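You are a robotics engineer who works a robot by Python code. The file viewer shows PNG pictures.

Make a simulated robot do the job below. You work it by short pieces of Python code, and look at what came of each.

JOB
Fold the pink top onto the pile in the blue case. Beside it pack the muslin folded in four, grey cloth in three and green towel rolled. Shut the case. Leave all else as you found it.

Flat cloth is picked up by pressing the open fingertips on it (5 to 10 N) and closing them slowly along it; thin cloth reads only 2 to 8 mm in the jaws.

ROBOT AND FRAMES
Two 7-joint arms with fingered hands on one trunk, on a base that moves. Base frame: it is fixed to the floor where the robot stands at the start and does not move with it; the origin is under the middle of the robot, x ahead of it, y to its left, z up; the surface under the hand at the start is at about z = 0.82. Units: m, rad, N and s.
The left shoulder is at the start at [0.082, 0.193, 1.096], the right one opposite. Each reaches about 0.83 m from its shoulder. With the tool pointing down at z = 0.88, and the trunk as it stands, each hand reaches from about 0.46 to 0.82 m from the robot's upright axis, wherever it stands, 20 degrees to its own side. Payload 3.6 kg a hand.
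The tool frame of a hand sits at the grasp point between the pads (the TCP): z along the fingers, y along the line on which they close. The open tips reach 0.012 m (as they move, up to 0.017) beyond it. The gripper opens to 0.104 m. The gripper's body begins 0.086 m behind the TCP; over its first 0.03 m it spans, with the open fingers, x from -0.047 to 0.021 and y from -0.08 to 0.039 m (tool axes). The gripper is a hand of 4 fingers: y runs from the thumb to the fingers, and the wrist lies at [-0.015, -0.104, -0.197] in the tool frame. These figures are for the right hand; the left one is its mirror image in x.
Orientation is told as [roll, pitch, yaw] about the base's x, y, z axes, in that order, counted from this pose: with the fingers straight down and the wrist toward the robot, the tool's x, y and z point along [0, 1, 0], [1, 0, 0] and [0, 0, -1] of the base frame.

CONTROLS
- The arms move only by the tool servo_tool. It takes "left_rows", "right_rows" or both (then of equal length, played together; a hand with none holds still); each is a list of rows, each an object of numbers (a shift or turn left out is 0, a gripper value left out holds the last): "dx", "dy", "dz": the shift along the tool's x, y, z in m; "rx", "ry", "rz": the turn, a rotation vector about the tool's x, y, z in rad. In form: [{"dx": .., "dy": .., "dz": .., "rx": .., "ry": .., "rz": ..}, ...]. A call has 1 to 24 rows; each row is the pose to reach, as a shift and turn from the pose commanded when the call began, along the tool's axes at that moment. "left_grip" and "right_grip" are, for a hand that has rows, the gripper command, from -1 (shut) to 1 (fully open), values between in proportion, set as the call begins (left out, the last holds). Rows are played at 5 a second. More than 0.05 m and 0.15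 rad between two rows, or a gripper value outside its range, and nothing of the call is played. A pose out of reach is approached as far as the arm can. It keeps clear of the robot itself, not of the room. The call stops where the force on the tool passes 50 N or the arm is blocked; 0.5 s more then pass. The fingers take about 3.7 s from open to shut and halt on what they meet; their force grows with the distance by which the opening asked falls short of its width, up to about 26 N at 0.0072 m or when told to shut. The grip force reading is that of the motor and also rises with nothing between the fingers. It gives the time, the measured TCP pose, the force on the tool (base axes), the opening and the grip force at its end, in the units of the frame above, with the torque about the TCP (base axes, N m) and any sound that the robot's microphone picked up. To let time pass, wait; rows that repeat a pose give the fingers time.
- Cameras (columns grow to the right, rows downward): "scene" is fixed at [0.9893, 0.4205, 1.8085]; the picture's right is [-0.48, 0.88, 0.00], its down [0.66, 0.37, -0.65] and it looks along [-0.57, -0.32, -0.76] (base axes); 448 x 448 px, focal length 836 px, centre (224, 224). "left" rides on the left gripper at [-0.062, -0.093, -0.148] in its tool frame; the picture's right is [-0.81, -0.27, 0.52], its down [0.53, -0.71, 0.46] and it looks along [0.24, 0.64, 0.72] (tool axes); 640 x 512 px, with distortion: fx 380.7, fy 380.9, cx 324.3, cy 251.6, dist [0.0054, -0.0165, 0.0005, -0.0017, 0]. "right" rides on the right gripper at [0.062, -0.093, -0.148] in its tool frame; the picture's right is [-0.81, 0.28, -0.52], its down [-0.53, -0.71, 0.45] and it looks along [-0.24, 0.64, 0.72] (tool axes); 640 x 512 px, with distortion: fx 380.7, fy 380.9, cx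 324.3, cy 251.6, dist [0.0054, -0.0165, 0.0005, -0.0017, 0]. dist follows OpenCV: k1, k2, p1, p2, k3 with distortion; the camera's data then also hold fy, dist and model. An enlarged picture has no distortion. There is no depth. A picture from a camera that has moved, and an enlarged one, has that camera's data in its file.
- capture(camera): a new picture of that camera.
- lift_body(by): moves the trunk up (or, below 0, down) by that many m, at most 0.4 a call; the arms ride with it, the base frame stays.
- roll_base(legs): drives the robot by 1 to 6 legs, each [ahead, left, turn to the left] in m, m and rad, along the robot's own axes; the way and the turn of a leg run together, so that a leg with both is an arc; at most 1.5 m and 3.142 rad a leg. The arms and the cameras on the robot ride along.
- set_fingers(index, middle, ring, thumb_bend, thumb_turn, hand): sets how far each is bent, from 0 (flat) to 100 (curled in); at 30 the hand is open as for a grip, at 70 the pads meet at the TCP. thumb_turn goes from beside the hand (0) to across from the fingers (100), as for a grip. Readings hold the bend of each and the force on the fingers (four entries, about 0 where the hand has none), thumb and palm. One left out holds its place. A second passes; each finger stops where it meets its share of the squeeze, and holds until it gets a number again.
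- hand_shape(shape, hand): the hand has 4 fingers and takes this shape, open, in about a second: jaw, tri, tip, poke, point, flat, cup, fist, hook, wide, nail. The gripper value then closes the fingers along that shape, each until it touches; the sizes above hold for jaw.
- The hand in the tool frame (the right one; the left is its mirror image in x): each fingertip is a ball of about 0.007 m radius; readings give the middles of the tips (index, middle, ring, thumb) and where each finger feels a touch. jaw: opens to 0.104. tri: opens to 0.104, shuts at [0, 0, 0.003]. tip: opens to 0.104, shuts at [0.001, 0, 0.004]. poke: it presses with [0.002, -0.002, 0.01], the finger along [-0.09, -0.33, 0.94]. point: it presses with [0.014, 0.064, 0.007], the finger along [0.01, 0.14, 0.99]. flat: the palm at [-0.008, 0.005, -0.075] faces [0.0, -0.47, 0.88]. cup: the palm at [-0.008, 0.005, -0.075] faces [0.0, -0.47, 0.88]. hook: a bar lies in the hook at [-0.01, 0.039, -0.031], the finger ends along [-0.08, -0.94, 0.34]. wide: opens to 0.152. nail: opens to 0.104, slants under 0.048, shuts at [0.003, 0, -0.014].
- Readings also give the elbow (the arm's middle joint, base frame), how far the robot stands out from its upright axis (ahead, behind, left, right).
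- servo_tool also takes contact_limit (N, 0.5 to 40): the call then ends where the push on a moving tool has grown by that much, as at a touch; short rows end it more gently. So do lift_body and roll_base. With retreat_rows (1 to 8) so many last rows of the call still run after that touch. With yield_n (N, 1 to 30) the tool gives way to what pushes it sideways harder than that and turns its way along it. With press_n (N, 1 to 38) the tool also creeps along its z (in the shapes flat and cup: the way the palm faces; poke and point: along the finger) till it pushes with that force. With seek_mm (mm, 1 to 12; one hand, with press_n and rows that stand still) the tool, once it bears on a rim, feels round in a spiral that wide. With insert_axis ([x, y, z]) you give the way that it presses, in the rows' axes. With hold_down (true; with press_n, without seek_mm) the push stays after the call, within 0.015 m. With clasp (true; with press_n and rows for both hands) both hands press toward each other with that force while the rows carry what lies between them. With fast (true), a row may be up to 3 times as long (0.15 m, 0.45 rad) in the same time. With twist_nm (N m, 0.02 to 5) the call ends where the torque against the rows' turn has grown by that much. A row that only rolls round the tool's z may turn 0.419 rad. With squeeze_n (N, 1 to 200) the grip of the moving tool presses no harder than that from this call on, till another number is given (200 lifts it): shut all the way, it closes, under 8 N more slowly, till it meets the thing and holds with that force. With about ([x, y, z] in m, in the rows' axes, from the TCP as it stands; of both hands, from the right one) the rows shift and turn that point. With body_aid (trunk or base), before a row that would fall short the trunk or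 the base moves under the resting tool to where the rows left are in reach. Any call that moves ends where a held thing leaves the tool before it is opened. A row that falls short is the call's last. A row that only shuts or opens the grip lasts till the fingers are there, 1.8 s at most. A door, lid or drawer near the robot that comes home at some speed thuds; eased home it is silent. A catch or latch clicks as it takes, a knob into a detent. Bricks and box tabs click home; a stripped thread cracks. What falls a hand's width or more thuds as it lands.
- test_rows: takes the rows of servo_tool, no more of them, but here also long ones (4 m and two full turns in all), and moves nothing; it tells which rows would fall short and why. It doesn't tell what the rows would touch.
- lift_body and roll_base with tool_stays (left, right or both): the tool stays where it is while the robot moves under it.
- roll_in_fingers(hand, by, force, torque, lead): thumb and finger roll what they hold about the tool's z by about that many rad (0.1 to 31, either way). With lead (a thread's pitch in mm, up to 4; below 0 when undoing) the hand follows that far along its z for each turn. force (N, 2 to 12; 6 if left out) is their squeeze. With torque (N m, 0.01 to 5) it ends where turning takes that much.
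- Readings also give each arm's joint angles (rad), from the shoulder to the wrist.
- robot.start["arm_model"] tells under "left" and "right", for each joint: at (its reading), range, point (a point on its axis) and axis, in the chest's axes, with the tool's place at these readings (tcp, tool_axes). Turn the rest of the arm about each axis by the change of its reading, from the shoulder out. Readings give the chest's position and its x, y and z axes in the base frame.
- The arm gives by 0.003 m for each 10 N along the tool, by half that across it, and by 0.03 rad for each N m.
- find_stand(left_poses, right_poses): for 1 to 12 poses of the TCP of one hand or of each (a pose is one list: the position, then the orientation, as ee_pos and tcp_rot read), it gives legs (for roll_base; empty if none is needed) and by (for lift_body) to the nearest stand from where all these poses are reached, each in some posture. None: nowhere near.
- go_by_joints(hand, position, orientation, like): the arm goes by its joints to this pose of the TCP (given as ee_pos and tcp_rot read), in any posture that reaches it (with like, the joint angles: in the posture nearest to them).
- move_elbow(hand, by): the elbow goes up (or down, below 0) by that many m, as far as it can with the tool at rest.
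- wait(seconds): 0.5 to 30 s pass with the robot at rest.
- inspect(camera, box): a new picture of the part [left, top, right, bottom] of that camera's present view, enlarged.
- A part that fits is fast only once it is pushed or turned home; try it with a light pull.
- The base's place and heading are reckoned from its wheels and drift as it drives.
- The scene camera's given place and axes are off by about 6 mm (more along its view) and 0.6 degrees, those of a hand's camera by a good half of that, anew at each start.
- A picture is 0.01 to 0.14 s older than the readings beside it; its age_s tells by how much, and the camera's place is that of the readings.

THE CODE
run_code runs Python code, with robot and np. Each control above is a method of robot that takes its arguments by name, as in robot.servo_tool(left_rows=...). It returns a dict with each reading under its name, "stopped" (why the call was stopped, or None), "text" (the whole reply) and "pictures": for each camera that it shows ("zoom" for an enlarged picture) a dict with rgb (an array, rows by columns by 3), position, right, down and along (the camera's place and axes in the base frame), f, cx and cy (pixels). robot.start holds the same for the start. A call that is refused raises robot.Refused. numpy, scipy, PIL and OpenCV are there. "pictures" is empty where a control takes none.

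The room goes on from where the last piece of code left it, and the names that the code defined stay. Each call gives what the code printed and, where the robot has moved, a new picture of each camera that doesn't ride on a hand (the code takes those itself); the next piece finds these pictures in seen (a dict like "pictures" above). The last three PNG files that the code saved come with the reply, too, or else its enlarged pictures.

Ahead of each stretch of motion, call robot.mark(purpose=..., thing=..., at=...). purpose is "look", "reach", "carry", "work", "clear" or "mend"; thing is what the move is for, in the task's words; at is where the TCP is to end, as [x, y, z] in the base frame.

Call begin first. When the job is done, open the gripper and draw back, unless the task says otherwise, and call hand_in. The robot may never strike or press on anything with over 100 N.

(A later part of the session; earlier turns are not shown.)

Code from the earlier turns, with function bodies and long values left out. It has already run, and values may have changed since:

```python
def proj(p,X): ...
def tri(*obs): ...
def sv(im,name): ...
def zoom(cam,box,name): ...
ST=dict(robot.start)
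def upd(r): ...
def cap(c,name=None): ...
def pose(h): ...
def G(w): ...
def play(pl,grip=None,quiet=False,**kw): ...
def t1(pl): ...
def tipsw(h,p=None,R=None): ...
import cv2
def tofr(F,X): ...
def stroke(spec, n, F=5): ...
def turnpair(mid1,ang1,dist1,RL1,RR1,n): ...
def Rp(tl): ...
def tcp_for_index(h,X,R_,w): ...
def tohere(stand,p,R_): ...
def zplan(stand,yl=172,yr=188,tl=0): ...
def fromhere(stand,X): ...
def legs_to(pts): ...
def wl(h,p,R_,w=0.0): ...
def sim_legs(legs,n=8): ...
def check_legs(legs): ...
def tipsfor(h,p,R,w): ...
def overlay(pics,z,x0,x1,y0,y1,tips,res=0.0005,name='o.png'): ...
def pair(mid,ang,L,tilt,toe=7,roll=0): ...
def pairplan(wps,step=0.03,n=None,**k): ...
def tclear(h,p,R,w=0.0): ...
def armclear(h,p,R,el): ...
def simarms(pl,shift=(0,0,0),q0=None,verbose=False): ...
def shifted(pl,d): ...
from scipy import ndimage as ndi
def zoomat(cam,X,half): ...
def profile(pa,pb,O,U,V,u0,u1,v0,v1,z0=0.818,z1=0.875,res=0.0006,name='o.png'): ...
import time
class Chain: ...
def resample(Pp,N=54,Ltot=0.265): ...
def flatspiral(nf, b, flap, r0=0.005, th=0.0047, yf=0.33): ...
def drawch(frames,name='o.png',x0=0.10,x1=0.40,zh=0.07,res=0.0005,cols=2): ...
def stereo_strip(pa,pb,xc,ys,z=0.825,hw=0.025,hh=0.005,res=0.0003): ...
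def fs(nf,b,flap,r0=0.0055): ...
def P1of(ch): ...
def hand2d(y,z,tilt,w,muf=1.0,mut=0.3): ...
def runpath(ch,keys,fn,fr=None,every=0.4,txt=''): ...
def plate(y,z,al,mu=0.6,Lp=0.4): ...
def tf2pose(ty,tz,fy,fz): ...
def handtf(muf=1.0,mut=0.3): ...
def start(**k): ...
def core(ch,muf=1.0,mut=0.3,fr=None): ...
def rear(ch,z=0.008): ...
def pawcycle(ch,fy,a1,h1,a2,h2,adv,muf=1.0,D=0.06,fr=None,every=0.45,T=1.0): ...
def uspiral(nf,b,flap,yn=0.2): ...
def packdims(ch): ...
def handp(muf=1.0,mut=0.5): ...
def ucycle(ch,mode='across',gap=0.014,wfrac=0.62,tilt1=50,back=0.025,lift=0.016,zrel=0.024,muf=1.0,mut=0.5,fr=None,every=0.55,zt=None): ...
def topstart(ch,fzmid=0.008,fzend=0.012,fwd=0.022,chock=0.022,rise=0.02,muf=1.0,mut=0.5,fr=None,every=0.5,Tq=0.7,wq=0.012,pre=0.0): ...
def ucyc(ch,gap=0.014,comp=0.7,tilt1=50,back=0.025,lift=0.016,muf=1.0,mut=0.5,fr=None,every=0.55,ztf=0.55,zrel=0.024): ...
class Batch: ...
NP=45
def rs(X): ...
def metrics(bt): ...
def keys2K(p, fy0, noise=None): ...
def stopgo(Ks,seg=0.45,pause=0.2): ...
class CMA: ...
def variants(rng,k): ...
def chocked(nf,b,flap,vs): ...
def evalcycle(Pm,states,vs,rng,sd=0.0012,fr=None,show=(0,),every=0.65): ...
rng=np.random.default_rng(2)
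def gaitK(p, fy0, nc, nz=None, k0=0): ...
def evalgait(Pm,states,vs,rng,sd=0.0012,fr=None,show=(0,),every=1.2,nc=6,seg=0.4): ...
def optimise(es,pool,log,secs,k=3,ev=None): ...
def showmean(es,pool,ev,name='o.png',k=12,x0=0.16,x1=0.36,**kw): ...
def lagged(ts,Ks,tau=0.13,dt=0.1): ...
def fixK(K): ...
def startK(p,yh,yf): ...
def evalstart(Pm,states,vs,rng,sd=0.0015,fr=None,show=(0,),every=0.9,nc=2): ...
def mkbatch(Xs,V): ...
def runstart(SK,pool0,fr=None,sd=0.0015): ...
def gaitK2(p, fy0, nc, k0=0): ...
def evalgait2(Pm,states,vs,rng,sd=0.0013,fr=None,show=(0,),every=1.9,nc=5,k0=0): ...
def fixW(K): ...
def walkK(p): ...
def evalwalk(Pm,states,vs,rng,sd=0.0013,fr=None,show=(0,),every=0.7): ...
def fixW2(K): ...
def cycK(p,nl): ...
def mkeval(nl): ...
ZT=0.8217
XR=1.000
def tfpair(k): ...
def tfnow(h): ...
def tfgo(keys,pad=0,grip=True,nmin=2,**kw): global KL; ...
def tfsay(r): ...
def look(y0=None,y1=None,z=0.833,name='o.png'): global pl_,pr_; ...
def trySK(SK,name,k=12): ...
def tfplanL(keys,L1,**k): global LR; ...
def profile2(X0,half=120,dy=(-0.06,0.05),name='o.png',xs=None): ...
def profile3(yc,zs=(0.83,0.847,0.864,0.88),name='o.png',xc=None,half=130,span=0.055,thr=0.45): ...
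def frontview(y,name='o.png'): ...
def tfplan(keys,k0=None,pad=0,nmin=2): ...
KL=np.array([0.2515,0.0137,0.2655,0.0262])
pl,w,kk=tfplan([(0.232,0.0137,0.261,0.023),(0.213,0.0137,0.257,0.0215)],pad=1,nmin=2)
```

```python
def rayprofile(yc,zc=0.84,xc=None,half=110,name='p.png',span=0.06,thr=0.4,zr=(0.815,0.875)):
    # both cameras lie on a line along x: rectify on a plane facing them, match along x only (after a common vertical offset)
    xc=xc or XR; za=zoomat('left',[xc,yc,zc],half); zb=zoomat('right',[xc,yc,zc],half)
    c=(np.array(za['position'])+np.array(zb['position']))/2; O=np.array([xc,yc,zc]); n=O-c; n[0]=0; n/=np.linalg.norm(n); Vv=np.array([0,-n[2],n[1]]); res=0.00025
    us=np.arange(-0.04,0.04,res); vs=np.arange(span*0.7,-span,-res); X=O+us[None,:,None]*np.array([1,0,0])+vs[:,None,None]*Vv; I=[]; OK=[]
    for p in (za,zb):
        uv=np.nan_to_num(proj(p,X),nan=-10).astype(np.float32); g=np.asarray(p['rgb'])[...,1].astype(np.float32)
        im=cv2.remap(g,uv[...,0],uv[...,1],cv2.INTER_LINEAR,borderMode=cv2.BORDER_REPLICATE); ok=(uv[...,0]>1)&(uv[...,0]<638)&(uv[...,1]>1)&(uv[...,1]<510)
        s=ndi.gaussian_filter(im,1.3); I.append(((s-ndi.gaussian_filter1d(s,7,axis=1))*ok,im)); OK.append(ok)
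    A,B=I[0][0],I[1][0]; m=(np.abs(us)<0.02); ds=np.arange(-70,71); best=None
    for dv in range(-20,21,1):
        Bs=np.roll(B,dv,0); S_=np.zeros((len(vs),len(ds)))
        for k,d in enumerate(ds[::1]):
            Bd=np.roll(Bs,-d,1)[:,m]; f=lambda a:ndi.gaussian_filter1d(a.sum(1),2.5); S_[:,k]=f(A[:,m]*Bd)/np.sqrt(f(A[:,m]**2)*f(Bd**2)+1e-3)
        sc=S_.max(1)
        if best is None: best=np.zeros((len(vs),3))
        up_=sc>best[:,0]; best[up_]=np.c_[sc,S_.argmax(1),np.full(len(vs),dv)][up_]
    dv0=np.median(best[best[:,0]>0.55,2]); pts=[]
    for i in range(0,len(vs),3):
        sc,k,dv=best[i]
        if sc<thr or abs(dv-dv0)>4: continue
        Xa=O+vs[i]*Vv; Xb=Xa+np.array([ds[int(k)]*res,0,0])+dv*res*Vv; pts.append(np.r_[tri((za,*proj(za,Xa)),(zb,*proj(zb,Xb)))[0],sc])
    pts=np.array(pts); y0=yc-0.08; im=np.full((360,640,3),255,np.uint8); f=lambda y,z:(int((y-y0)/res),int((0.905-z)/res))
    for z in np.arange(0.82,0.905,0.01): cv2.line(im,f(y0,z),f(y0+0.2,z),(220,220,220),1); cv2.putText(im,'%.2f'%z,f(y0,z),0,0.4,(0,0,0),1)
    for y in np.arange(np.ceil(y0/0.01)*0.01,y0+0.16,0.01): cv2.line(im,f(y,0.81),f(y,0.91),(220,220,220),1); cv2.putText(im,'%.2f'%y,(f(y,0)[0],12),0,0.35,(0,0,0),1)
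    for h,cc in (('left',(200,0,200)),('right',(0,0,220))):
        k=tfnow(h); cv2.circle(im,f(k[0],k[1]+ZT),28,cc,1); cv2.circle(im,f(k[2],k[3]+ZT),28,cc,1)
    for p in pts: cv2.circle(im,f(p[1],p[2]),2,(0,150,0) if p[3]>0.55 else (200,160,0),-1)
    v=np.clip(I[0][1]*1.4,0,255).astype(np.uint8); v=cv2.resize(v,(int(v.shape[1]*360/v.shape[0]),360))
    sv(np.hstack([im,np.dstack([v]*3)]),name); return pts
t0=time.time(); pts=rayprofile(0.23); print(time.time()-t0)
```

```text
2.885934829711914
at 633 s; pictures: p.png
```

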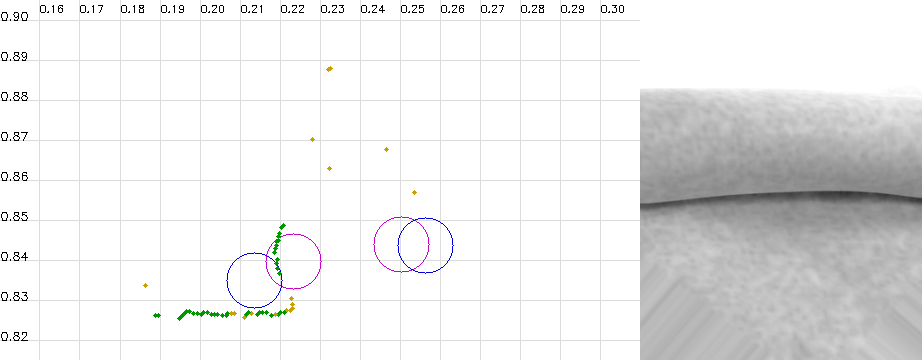

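```python
from scipy.interpolate import splprep,splev
def mkstate(pts,N=NP):
    tck,u=splprep(np.array(pts).T,s=0,k=2); c=np.array(splev(np.linspace(0,1,200),tck)).T; c[:,1]=np.maximum(c[:,1],0.00275)
    return resample(np.vstack([[c[0,0]-0.3,0.00275],c]),N)
arch=mkstate([(0.232,0.00275),(0.243,0.003),(0.250,0.009),(0.246,0.019),(0.241,0.028),(0.232,0.031),(0.224,0.026),(0.2215,0.017),(0.225,0.0083)])
vsA=variants(rng,24); bt=mkbatch([arch]*24,vsA); k0=[0.19,0.0135,0.255,0.022]; fr={}; bt.play([0,0.8],[[k0,k0]]*24,fr,1,(0,1,2)); tn=bt.turns(); print(np.round(tn,2)); print(np.round([v['muc'] for v in vsA],2))
poolA=[((bt.X(i),np.array(k0),None),vsA[i]) for i in range(24) if tn[i]>0.7]
def tryseq(pool,keys,name='o.png',x0=0.15,x1=0.30,sd=0.0012,show=(0,1,2)):
    Ks=[]
    for (X,K0,_),v in pool:
        K=np.array(keys,float)+rng.normal(0,sd,(len(keys),4))*0.35+rng.normal(0,sd,2)[[0,1,0,1]]*0.7; Ks.append(np.vstack([K0,K]))
    bt=mkbatch([p[0][0] for p in pool],[p[1] for p in pool]); ts,KK=stopgo(Ks,0.5,0.2); fr={}; bt.play(*lagged(ts,KK,0.1),fr,0.7,show); Mx=metrics(bt)
    print('turns',np.round(bt.turns(),2)); print('front',np.round(Mx[:,2],3)); print('rear',np.round(Mx[:,3],3)); print('hem',np.round(bt.Z[:,-1].real,3))
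    n=len(fr[show[0]]); drawch([fr[b][i] for i in range(n) for b in show],name,x0=x0,x1=x1,zh=0.055,cols=len(show),res=0.0005); return bt,np.array(Ks)
_=tryseq(poolA,[(0.17,0.0135,0.246,0.028),(0.17,0.0135,0.236,0.028),(0.17,0.0135,0.230,0.022)],'a.png')
_=tryseq(poolA,[(0.17,0.0135,0.243,0.023),(0.17,0.0135,0.233,0.021),(0.17,0.0135,0.228,0.018)],'b.png')
```

```text
[0.9  0.93 0.95 0.96 0.89 0.93 0.91 0.89 0.94 0.93 0.93 0.89 0.98 0.96 0.95 0.98 0.99 0.89 0.9  0.94 0.98 0.93 0.93 0.99]
[0.38 0.43 0.32 0.37 0.76 0.66 0.5  0.36 0.37 0.34 0.75 0.49 0.55 0.63 0.34 0.78 0.76 0.37 0.6  0.5  0.64 0.66 0.37 0.56]
turns [1.   1.   0.5  0.99 1.   1.01 1.01 1.   1.01 0.99 1.01 1.   0.5  1.   1.   0.5  0.5  1.   1.   0.99 0.5  0.99 1.   0.5 ]
front [0.204 0.203 0.217 0.207 0.207 0.209 0.208 0.204 0.209 0.203 0.209 0.204 0.223 0.21  0.209 0.225 0.225 0.205 0.203 0.207 0.225 0.204 0.207 0.224]
rear [0.242 0.24  0.262 0.245 0.244 0.247 0.245 0.241 0.248 0.24  0.246 0.242 0.264 0.249 0.247 0.266 0.266 0.243 0.241 0.245 0.266 0.242 0.245 0.265]
hem [0.225 0.225 0.217 0.225 0.225 0.225 0.225 0.224 0.225 0.225 0.225 0.225 0.223 0.225 0.225 0.225 0.225 0.224 0.225 0.225 0.225 0.225 0.225 0.224]
turns [0.97 0.97 0.97 0.98 0.98 0.96 0.97 0.98 0.98 0.97 0.98 0.97 0.98 0.97 0.98 0.97 0.96 0.98 0.97 0.97 0.98 0.96 0.98 0.97]
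front [0.2   0.199 0.2   0.2   0.196 0.2   0.199 0.199 0.2   0.2   0.2   0.199 0.202 0.2   0.2   0.201 0.199 0.198 0.199 0.199 0.205 0.199 0.199 0.202]
rear [0.239 0.238 0.24  0.24  0.234 0.237 0.237 0.239 0.239 0.24  0.238 0.237 0.241 0.238 0.24  0.24  0.238 0.239 0.237 0.237 0.243 0.236 0.24  0.24 ]
hem [0.223 0.221 0.221 0.222 0.218 0.222 0.221 0.222 0.222 0.222 0.221 0.22  0.222 0.221 0.22  0.222 0.219 0.219 0.222 0.221 0.223 0.221 0.22  0.222]
at 633 s; pictures: a.png, b.png
```

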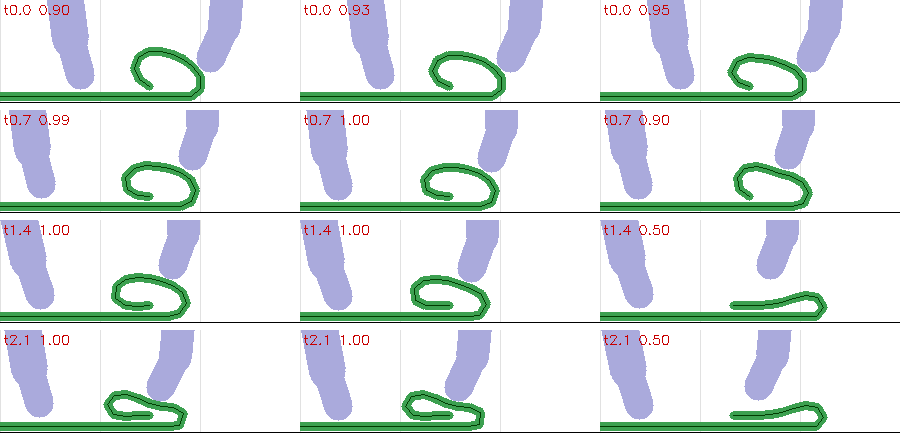

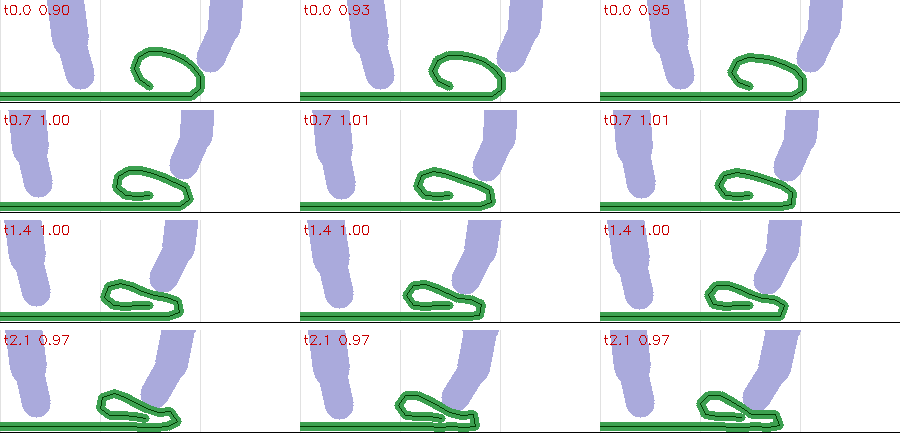

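```python
r=tfgo([(0.188,0.0145,0.241,0.0245)],pad=2,nmin=4)
look(z=0.84); pts=rayprofile(0.22)
```

```text
t=635.0 stop=None
  left [0.1881 0.0156 0.2403 0.0248] tilt 11 F [-0.4, 0.7, -0.2] w 0.0396 gf 0.2
  right [0.1891 0.015  0.2415 0.0252] tilt 12 F [0.4, 0.7, 0.9] w 0.0400 gf 0.0
at 635 s; pictures: scene, r.png, o.png, p.png
```

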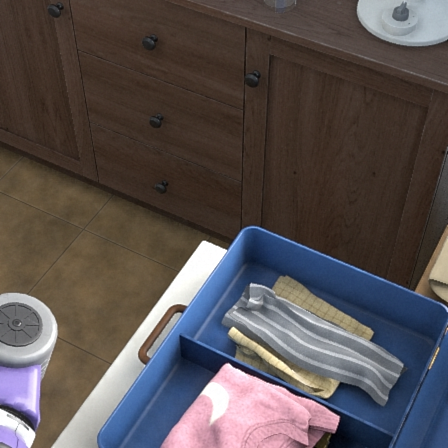

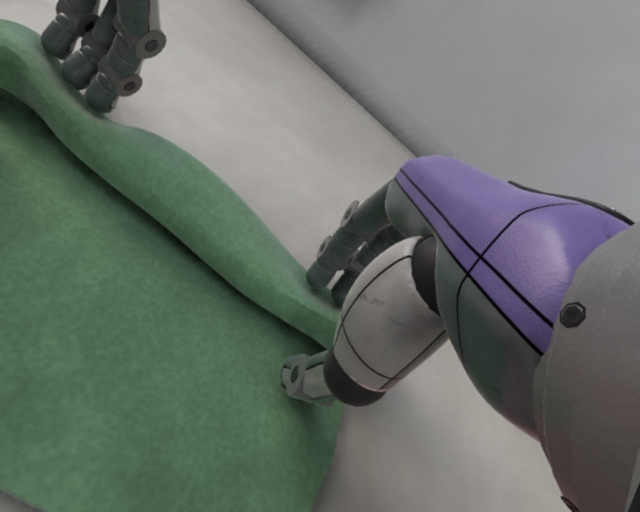

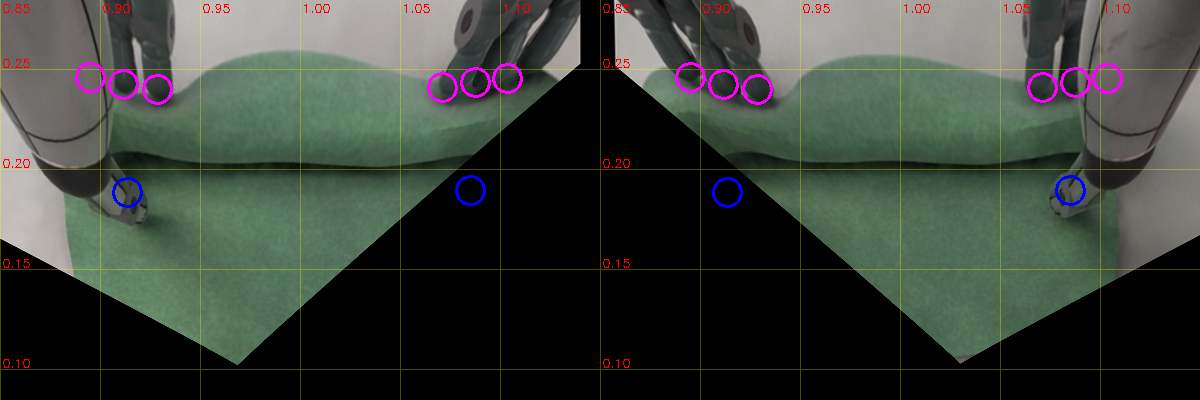

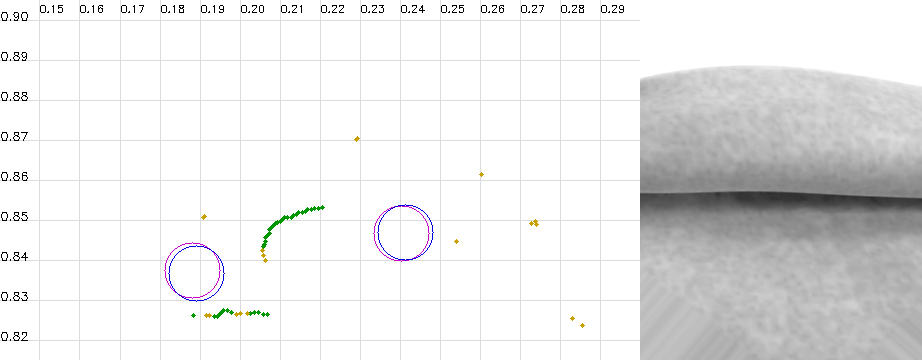

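```python
za=zoom('left',[440,0,640,190],'a'); zb=zoom('right',[0,0,220,200],'b'); zc=zoom('left',[230,200,480,420],'c')
```

```text
at 635 s; pictures: a.png, b.png, c.png
```

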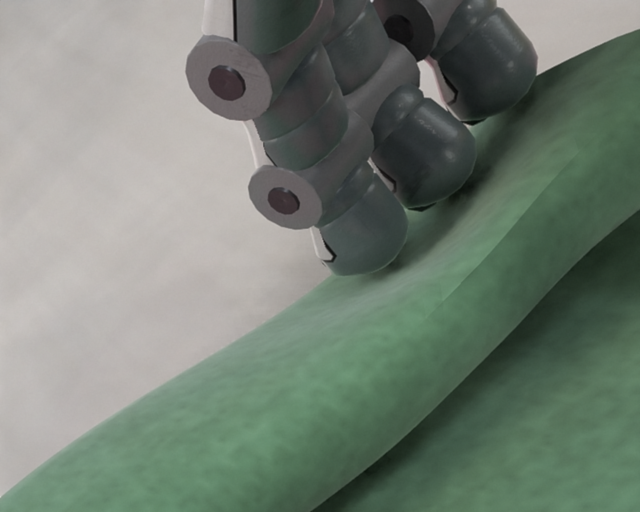

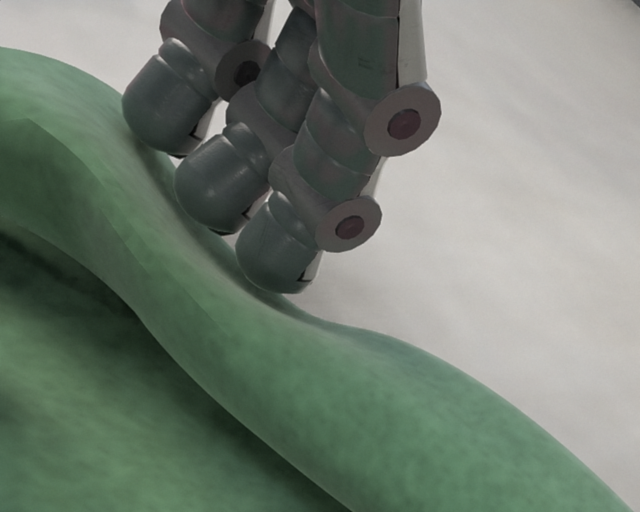

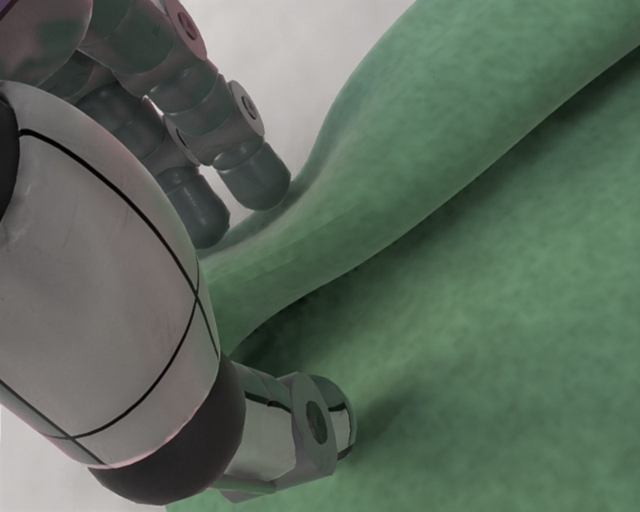

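```python
r=tfgo([(0.1925,0.046,0.241,0.0245)],grip=False,nmin=4)
r=tfgo([(0.2165,0.0415,0.241,0.0245),(0.2135,0.0235,0.2425,0.0245)],pad=1,nmin=4)
look(z=0.84); pts=rayprofile(0.225)
```

```text
t=636.6 stop=None
  left [0.1926 0.0461 0.2409 0.0244] tilt -23 F [0.1, 0.4, -0.1] w 0.0396 gf 0.0
  right [0.1916 0.0464 0.2403 0.0248] tilt -23 F [0.7, 0.2, 0.7] w 0.0400 gf 0.1
t=639.4 stop=None
  left [0.2136 0.0234 0.2424 0.0245] tilt 4 F [0.0, 0.4, 0.3] w 0.0145 gf 0.0
  right [0.214  0.023  0.2419 0.0243] tilt 4 F [0.1, 0.6, 1.8] w 0.0143 gf 0.1
at 639 s; pictures: scene, r.png, o.png, p.png
```

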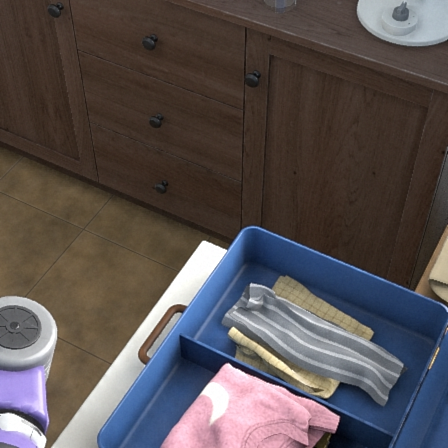

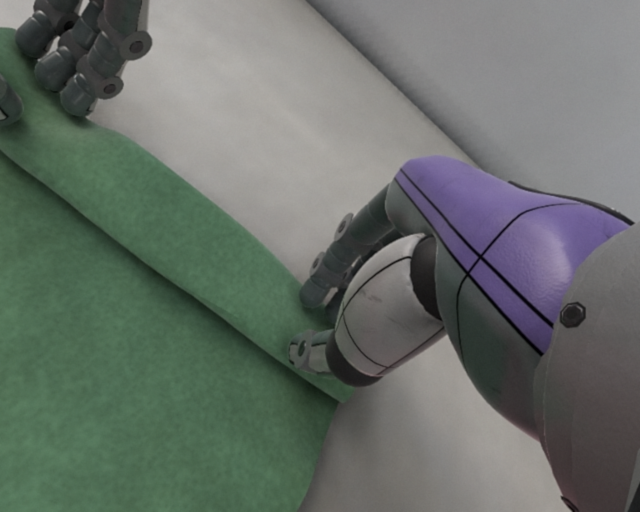

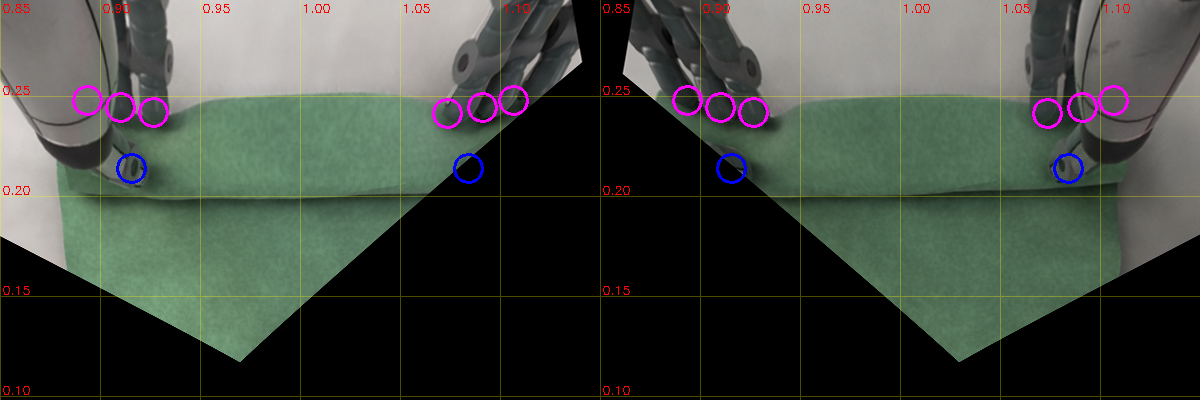

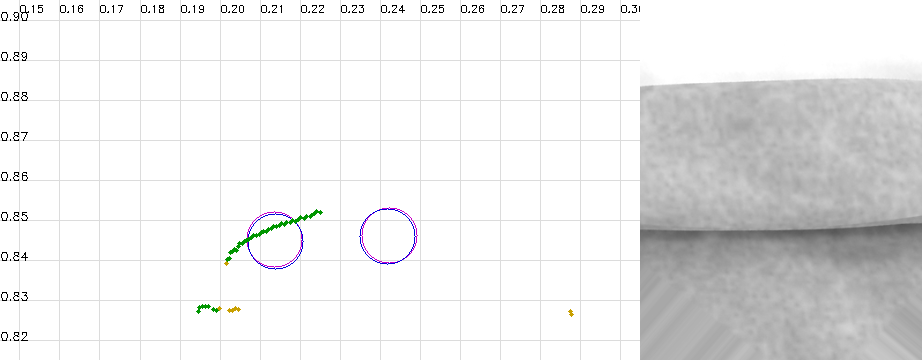

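```python
r=tfgo([(0.2135,0.0222,0.2475,0.0295),(0.2135,0.0222,0.266,0.024),(0.2135,0.0222,0.266,0.008)],pad=1,nmin=2)
look(z=0.837); pts=rayprofile(0.225)
```

```text
t=641.9 stop=None
  left [0.2129 0.023  0.2652 0.0081] tilt -14 F [0.1, 0.0, 0.4] w 0.0407 gf 0.1
  right [0.2138 0.0222 0.2656 0.008 ] tilt -14 F [0.0, 0.2, 0.7] w 0.0400 gf 0.1
at 642 s; pictures: scene, r.png, o.png, p.png
```

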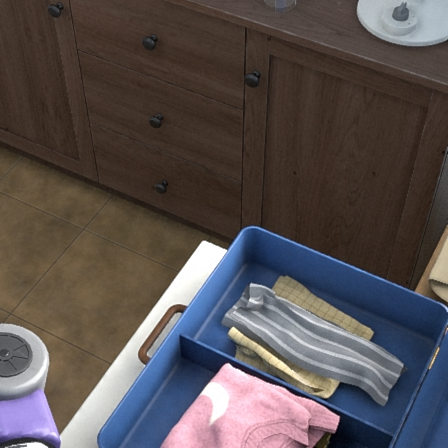

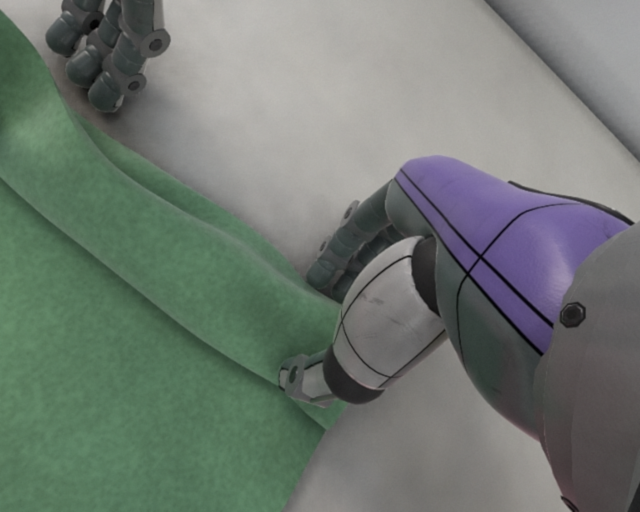

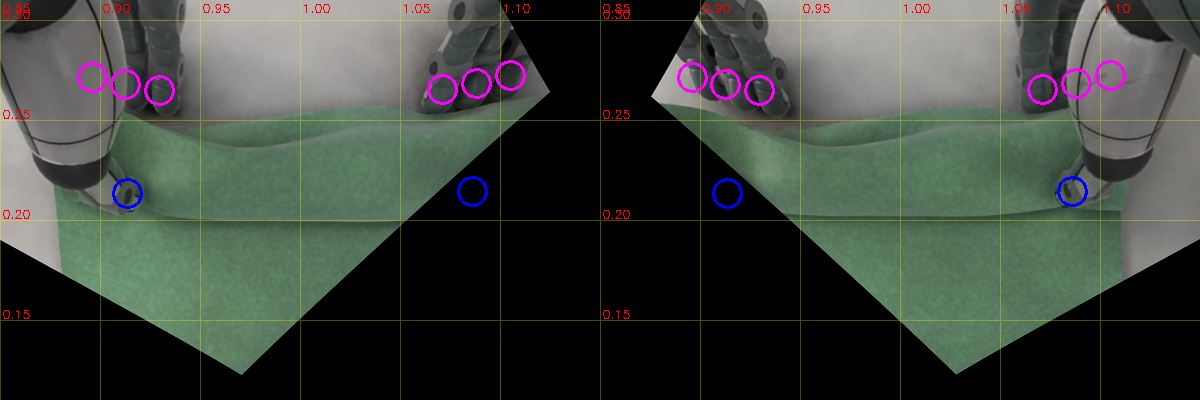

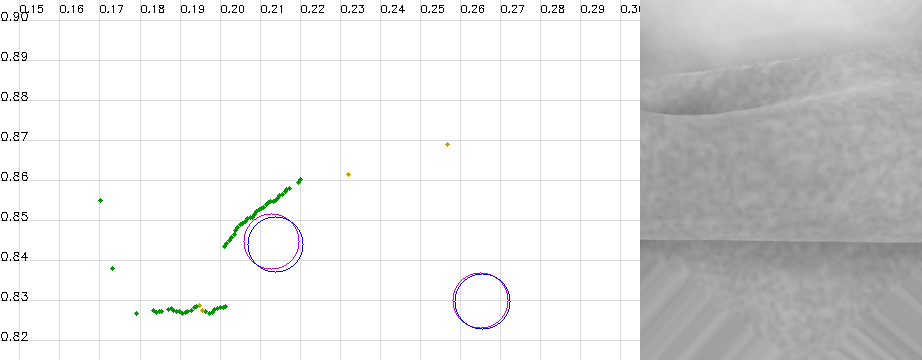

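```python
pts=rayprofile(0.232,zc=0.852,name='a.png',half=120,span=0.05)
pts=rayprofile(0.245,zc=0.838,name='b.png',half=120,span=0.05,xc=0.985)
za=zoom('left',[300,0,640,380],'c')
```

```text
at 642 s; pictures: a.png, b.png, c.png
```

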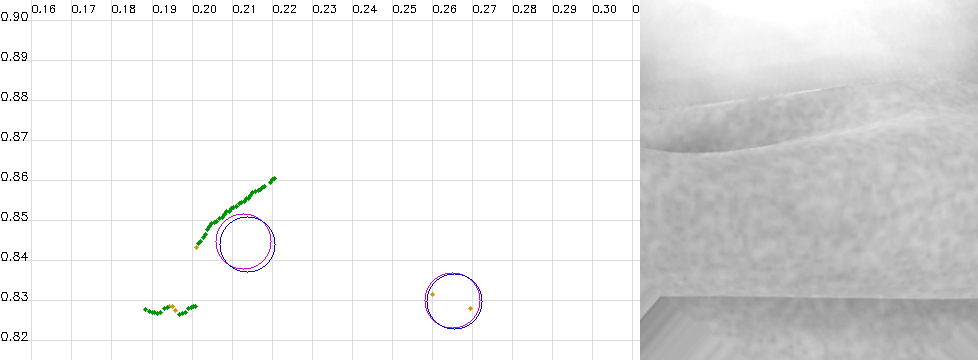

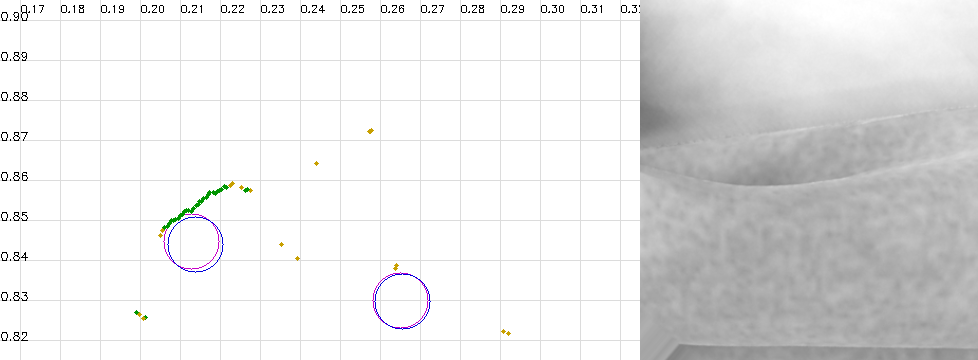

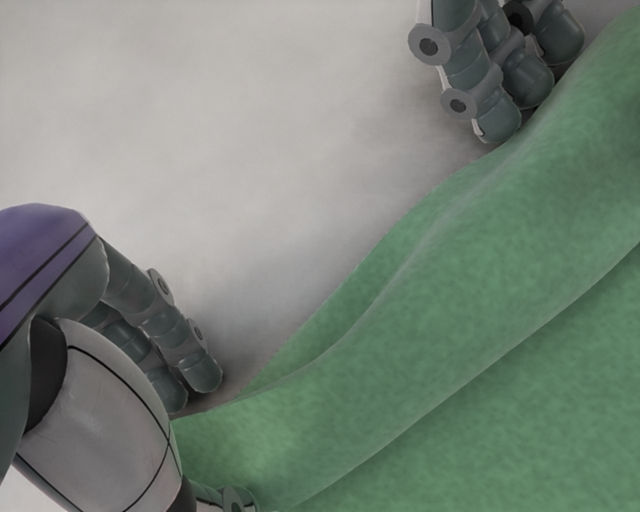

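```python
def variants2(rng,k): return [dict(c=rng.uniform(0.0115,0.0155),muc=rng.uniform(0.3,0.8),muf=rng.uniform(0.6,1.2),mut=rng.uniform(0.4,1.0)) for _ in range(k)]
vsB=variants2(rng,24); Xs=[]
for v in vsB:
    fl=rng.uniform(0.018,0.03)
    Xs.append(mkstate([(0.225,0.00275),(0.243,0.003),(0.250,0.010),(0.243,0.019),(0.236,0.029),(0.227,0.033),(0.220,0.021),(0.212,0.0135),(0.205,0.0135),(0.203,0.0105),(0.207,0.0083),(0.204+fl*0.6,0.0083),(0.204+fl,0.0083)]))
k0=[0.2135,0.0225,0.266,0.008]; bt=mkbatch(Xs,vsB); fr={}; bt.play([0,0.8],[[k0,k0]]*24,fr,1,(0,1,2)); Mx=metrics(bt); print(np.round(Mx[:,:4].T,3))
drawch([fr[b][-1] for b in range(3)],'a.png',x0=0.09,x1=0.29,zh=0.055,cols=3,res=0.0005)
poolB=[((bt.X(i),np.array(k0),None),vsB[i]) for i in range(24) if Mx[i,0]>0.85]
def fixW3(K,tmin=0.0165):
    K=np.array(K,float); K[:,1]=np.maximum(K[:,1],tmin); K[:,3]=np.maximum(K[:,3],0.008)
    for k in K:
        D=(k[2]-k[0])+1j*(k[3]-k[1]); d=np.clip(abs(D),0.024,0.09); a=np.clip(np.angle(D),-0.6,0.65)
        k[0]=k[2]-d*np.cos(a); k[1]=max(tmin,k[3]-d*np.sin(a))
    return K
def evfree(Pm,states,vs,rng,sd=0.0016,fr=None,show=(0,),every=0.7):
    Xs=[];Ks=[];V=[]; m=len(Pm[0])//4; nz=[rng.normal(0,sd,(m,4))*0.35+rng.normal(0,sd,2)[[0,1,0,1]]*[0.6,0.7,0.6,0.7] for _ in vs]
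    for p in Pm:
        W_=fixW3(np.reshape(p,(-1,4)))
        for (X,K0,_),v,z in zip(states,vs,nz):
            K=W_+z; K[:,3]=np.maximum(K[:,3],0.0072); Xs.append(X); Ks.append(np.vstack([K0,K])); V.append(v)
    Ks=np.array(Ks); ts,KK=stopgo(Ks,0.5,0.2); bt=mkbatch(Xs,V); bt.play(*lagged(ts,KK,0.08),fr,every,show); Mx=metrics(bt)
    pen=np.maximum(0,Ks[:,-1,0]+0.014-Mx[:,2])*40+np.maximum(0,Mx[:,3]-Ks[:,-1,2]-0.008)*30
    return (0.7*Mx[:,0]+Mx[:,1]-pen).reshape(len(Pm),-1),Mx,bt,Ks
seedF=np.array([[0.198,0.028,0.260,0.008],[0.194,0.020,0.238,0.009],[0.192,0.0165,0.226,0.024],[0.180,0.0165,0.214,0.032],[0.150,0.0165,0.204,0.028]])
esF=CMA(seedF.ravel(),np.full(20,0.0035),28); logF=[]
optimise(esF,poolB,logF,200,ev=evfree)
_=showmean(esF,poolB,evfree,x0=0.12,x1=0.30,k=len(poolB)); print(np.round(fixW3(esF.mean().reshape(-1,4)),4))
```

```text
[[0.942 0.918 0.918 0.919 0.955 0.917 0.942 0.942 1.039 1.023 0.94  0.945 1.041 0.93  0.927 1.036 1.006 0.968 0.971 0.917 0.918 0.922 1.012 1.048]
 [1.698 1.72  1.724 1.72  1.707 1.708 1.699 1.695 1.758 1.745 1.698 1.697 1.756 1.692 1.693 1.753 1.738 1.733 1.737 1.721 1.718 1.709 1.741 1.767]
 [0.203 0.204 0.205 0.204 0.204 0.204 0.203 0.203 0.203 0.203 0.203 0.204 0.203 0.203 0.203 0.203 0.203 0.204 0.204 0.204 0.204 0.204 0.203 0.204]
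 [0.258 0.257 0.257 0.257 0.258 0.258 0.258 0.258 0.258 0.258 0.258 0.258 0.258 0.257 0.257 0.258 0.257 0.257 0.257 0.257 0.257 0.257 0.257 0.257]]
53 0.98 [(3.01, 3.35), (3.09, 3.39), (3.14, 3.4), (3.11, 3.36), (3.06, 3.33), (3.02, 3.38), (3.01, 3.24), (3.0, 3.35)]
[ 0.1877  0.0171  0.2633  0.0052  0.1931 -0.0051  0.231  -0.003   0.1961  0.0191  0.2067  0.0279  0.1809  0.0169  0.2168  0.0045  0.1299  0.0169
  0.1947  0.0233]
[[1.52 1.67 1.52 1.46 1.28 1.11 1.47 1.65 1.65 1.09 1.51 1.3  1.47 1.27 1.29 1.65 1.54 1.6  1.61 1.54 1.64 1.36 1.47 1.66]
 [2.45 2.21 2.44 2.33 2.09 1.75 1.97 2.2  2.26 1.86 2.34 2.05 2.16 2.08 2.12 2.5  2.22 2.39 2.28 2.4  2.24 2.1  2.3  2.15]]
[[0.1877 0.0171 0.2633 0.008 ]
 [0.1931 0.0165 0.231  0.008 ]
 [0.1876 0.0165 0.2067 0.0279]
 [0.1809 0.0169 0.2168 0.008 ]
 [0.1299 0.0169 0.1947 0.0233]]
at 642 s; pictures: a.png, o.png
```

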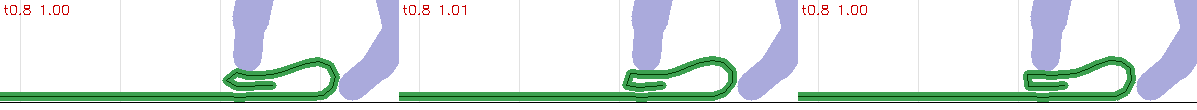

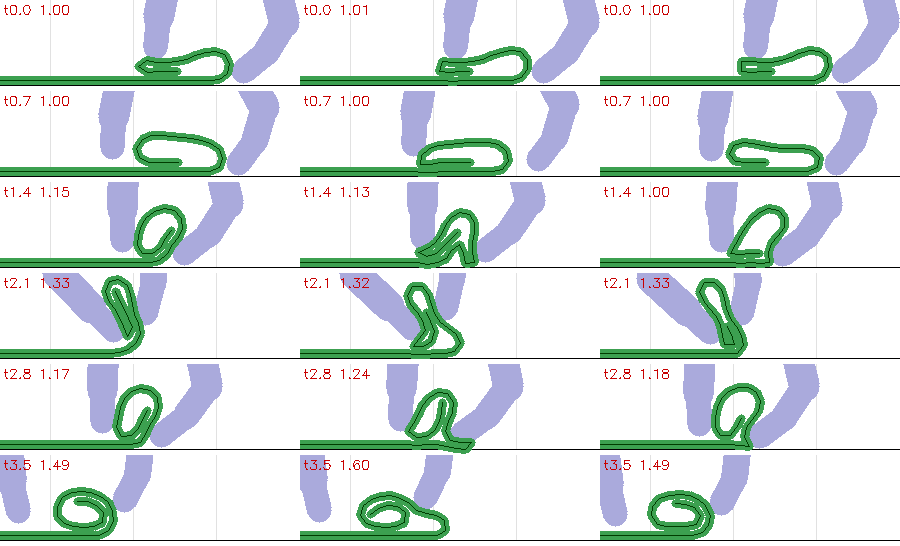

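```python
r=tfgo([(0.202,0.0235,0.259,0.008),(0.1895,0.022,0.258,0.008),(0.189,0.018,0.258,0.008)],pad=1,nmin=2)
look(z=0.837); pts=rayprofile(0.22)
```

```text
t=643.5 stop=None
  left [0.1886 0.0184 0.257  0.0081] tilt -7 F [0.1, 0.2, 0.4] w 0.0561 gf 0.1
  right [0.189  0.018  0.2577 0.0078] tilt -7 F [0.5, 0.3, 1.2] w 0.0532 gf 0.0
at 644 s; pictures: scene, r.png, o.png, p.png
```

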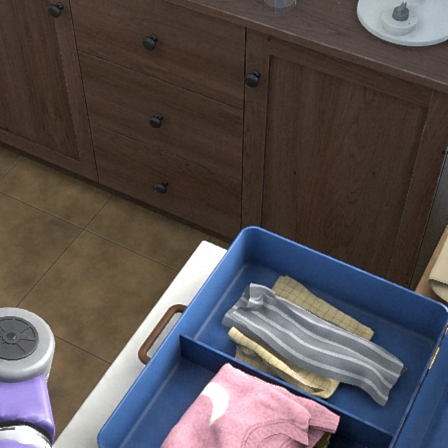

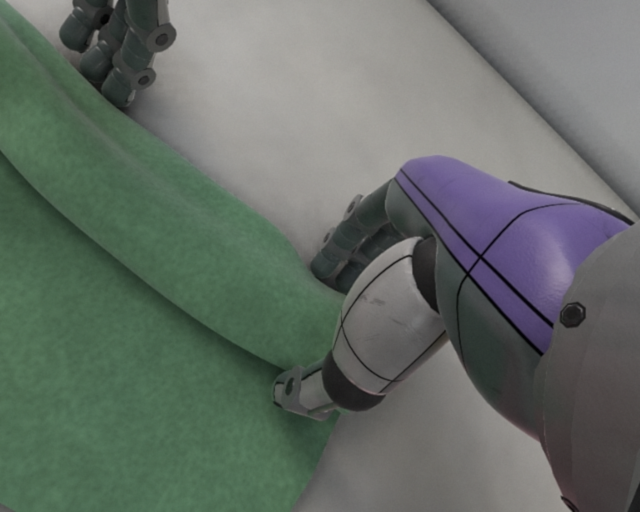

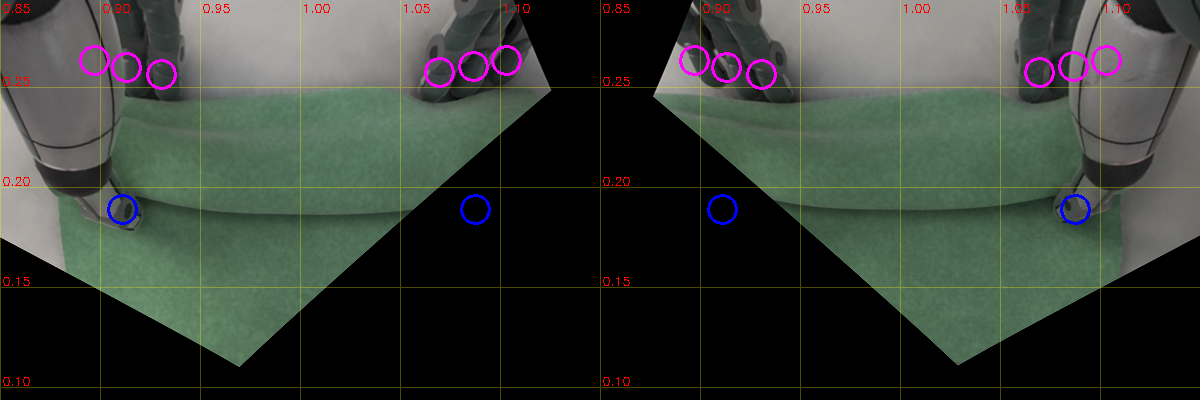

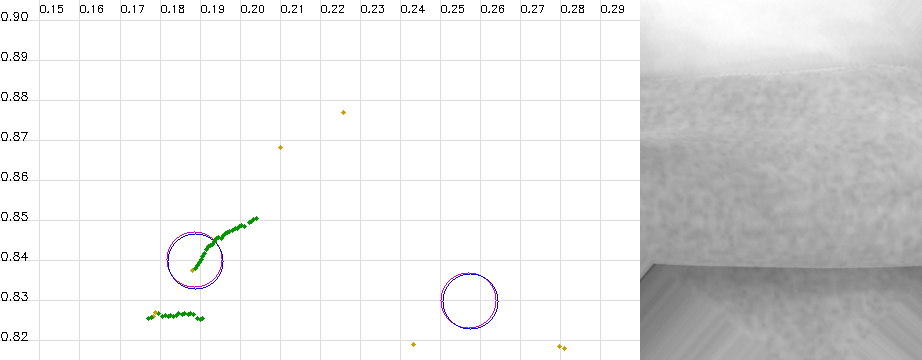

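```python
r=tfgo([(0.189,0.018,0.230,0.008)],pad=1,nmin=2)
look(z=0.837); pts=rayprofile(0.205,zc=0.848)
```

```text
t=645.2 stop=None
  left [0.199  0.0185 0.2234 0.0105] tilt -12 F [-0.1, 0.4, 0.7] w 0.0183 gf 2.7
  right [0.1986 0.018  0.2254 0.0095] tilt -12 F [-0.2, 0.7, 1.0] w 0.0185 gf 2.1
at 645 s; pictures: scene, r.png, o.png, p.png
```

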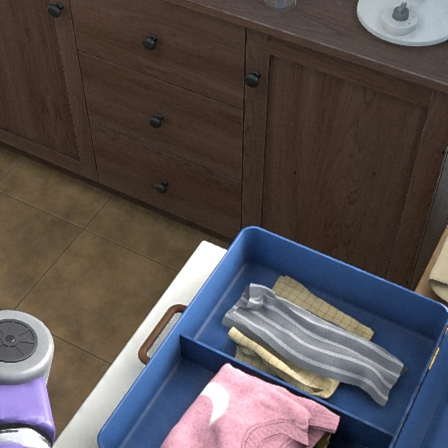

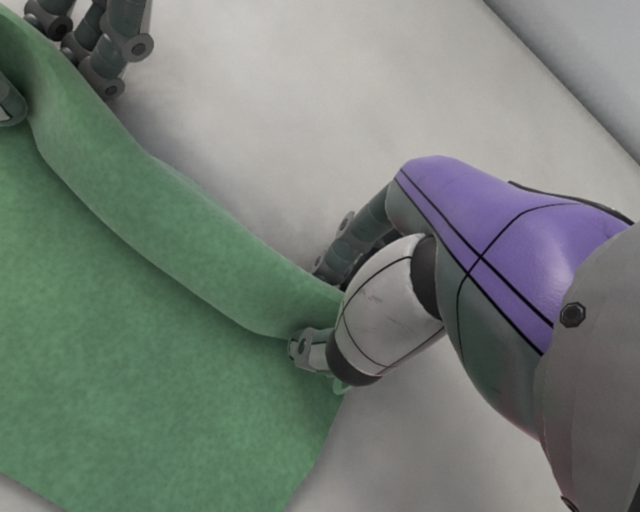

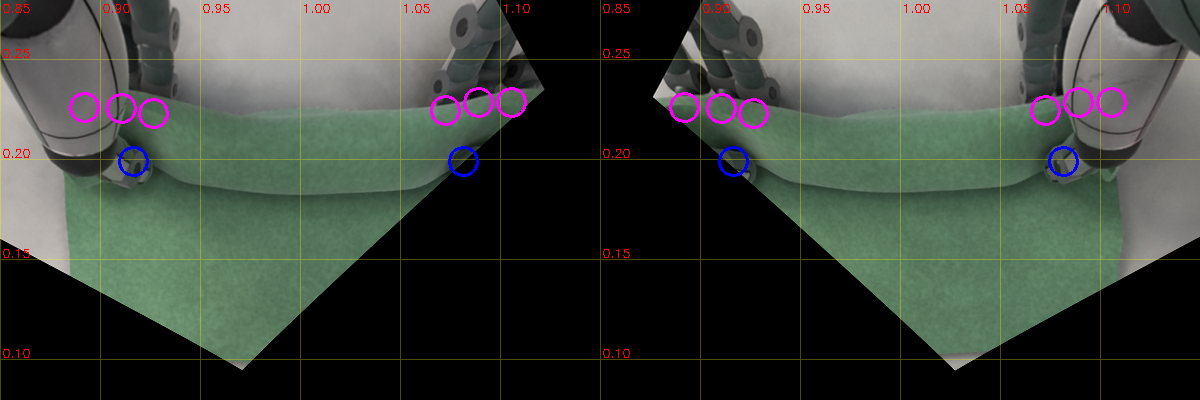

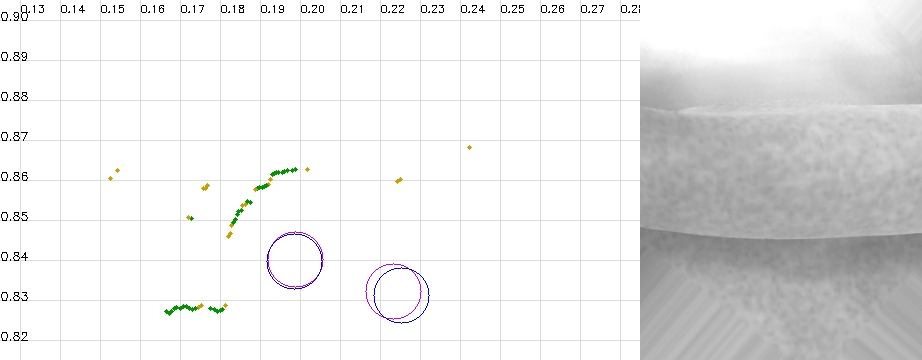

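```python
robot.mark(purpose='mend',thing='green towel',at=[0.92,0.125,0.90])
KL=np.array([0.197,0.018,0.226,0.010])
r=tfgo([(0.196,0.021,0.246,0.016),(0.196,0.060,0.246,0.058)],nmin=3)
pl=pairplan([([XR,0.19,0.915],0,0.166,-2,9),([XR,0.125,0.90],0,0.166,-3,8)],step=0.03); print(t1(pl))
r=play(pl,grip={'left':G(0.029),'right':G(0.029)})
pl_=cap('left','l'); pr_=cap('right','r')
overlay([pl_,pr_],0.826,0.85,1.15,0.05,0.34,[tipsw('left'),tipsw('right')],res=0.0005)
```

```text
t=647.7 stop=None
  left [0.1959 0.0619 0.2454 0.0593] tilt -1 F [-0.1, 0.0, -0.1] w 0.0374 gf 0.0
  right [0.1954 0.0598 0.2447 0.0574] tilt -1 F [0.6, 0.7, 0.8] w 0.0372 gf 0.1
['every row is in reach']
t=649.4 stop=None
 left pos=[0.9165 0.1253 0.899 ] rot=[-0.4  3.  82.1] F=[0.4, -0.1, 0.2] w=0.0264 gf=0.0 ff=[0.0, 0.0, 0.0, 0.0, 0.0, 0.0]
 right pos=[1.0828 0.1251 0.8992] rot=[ 0.2  2.6 98.2] F=[0.3, 0.4, 0.7] w=0.0273 gf=0.1 ff=[0.0, 0.0, 0.0, 0.0, 0.0, 0.0]
at 649 s; pictures: scene, l.png, r.png, o.png
```

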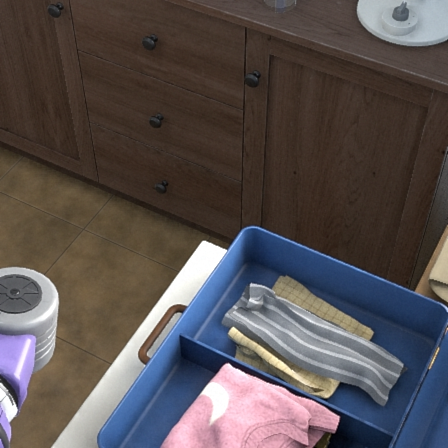

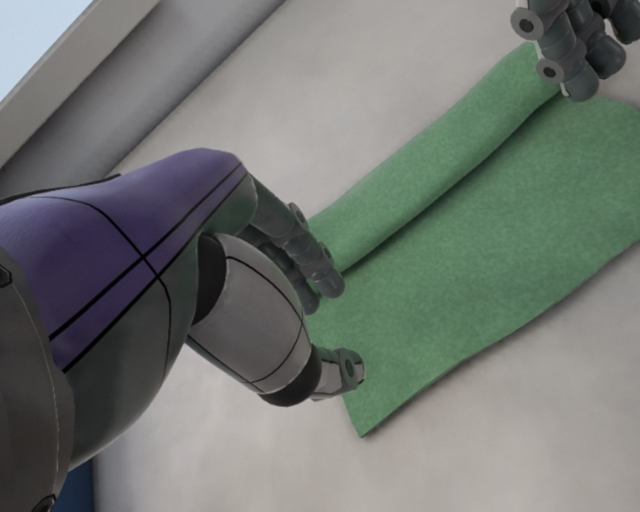

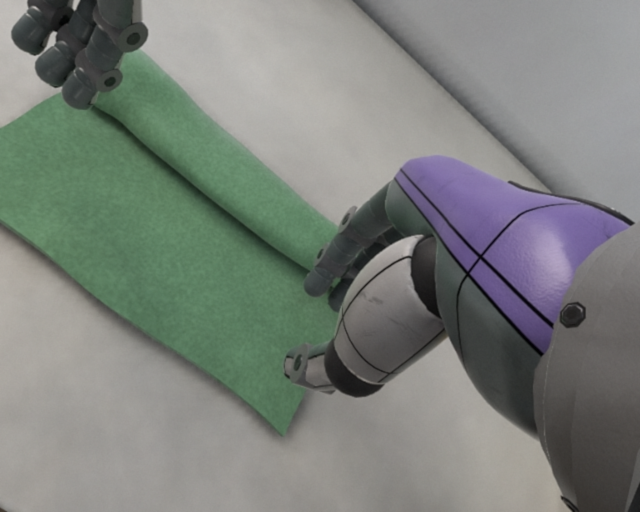

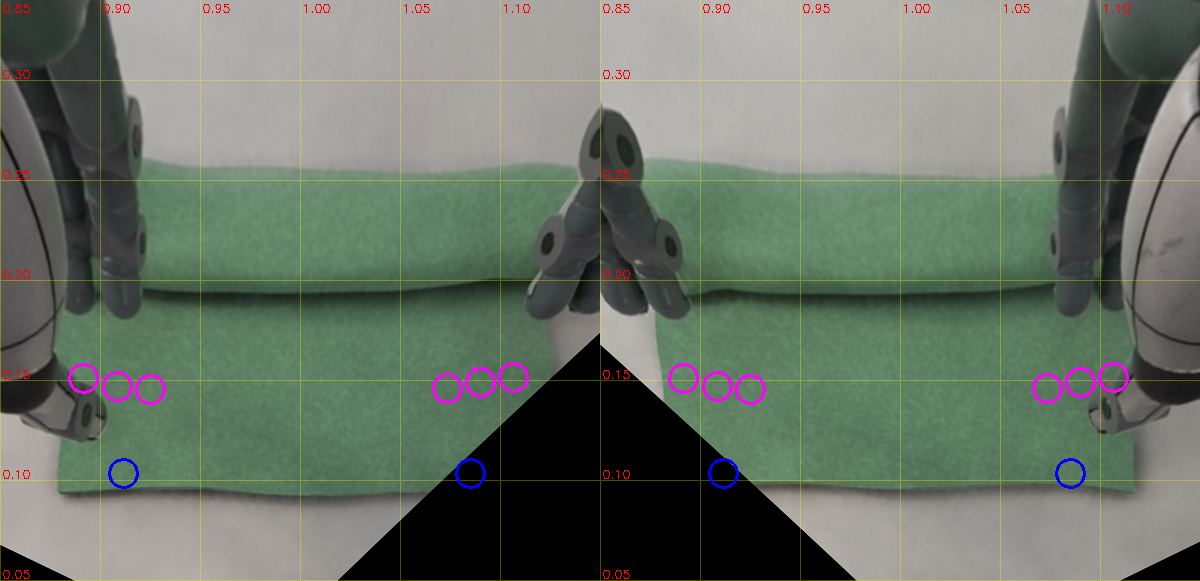

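```python
pts=rayprofile(0.205,zc=0.845,name='a.png',half=70,span=0.055)
za=zoom('left',[470,10,640,150],'b'); zb=zoom('right',[40,30,210,170],'c')
```

```text
at 649 s; pictures: a.png, b.png, c.png
```

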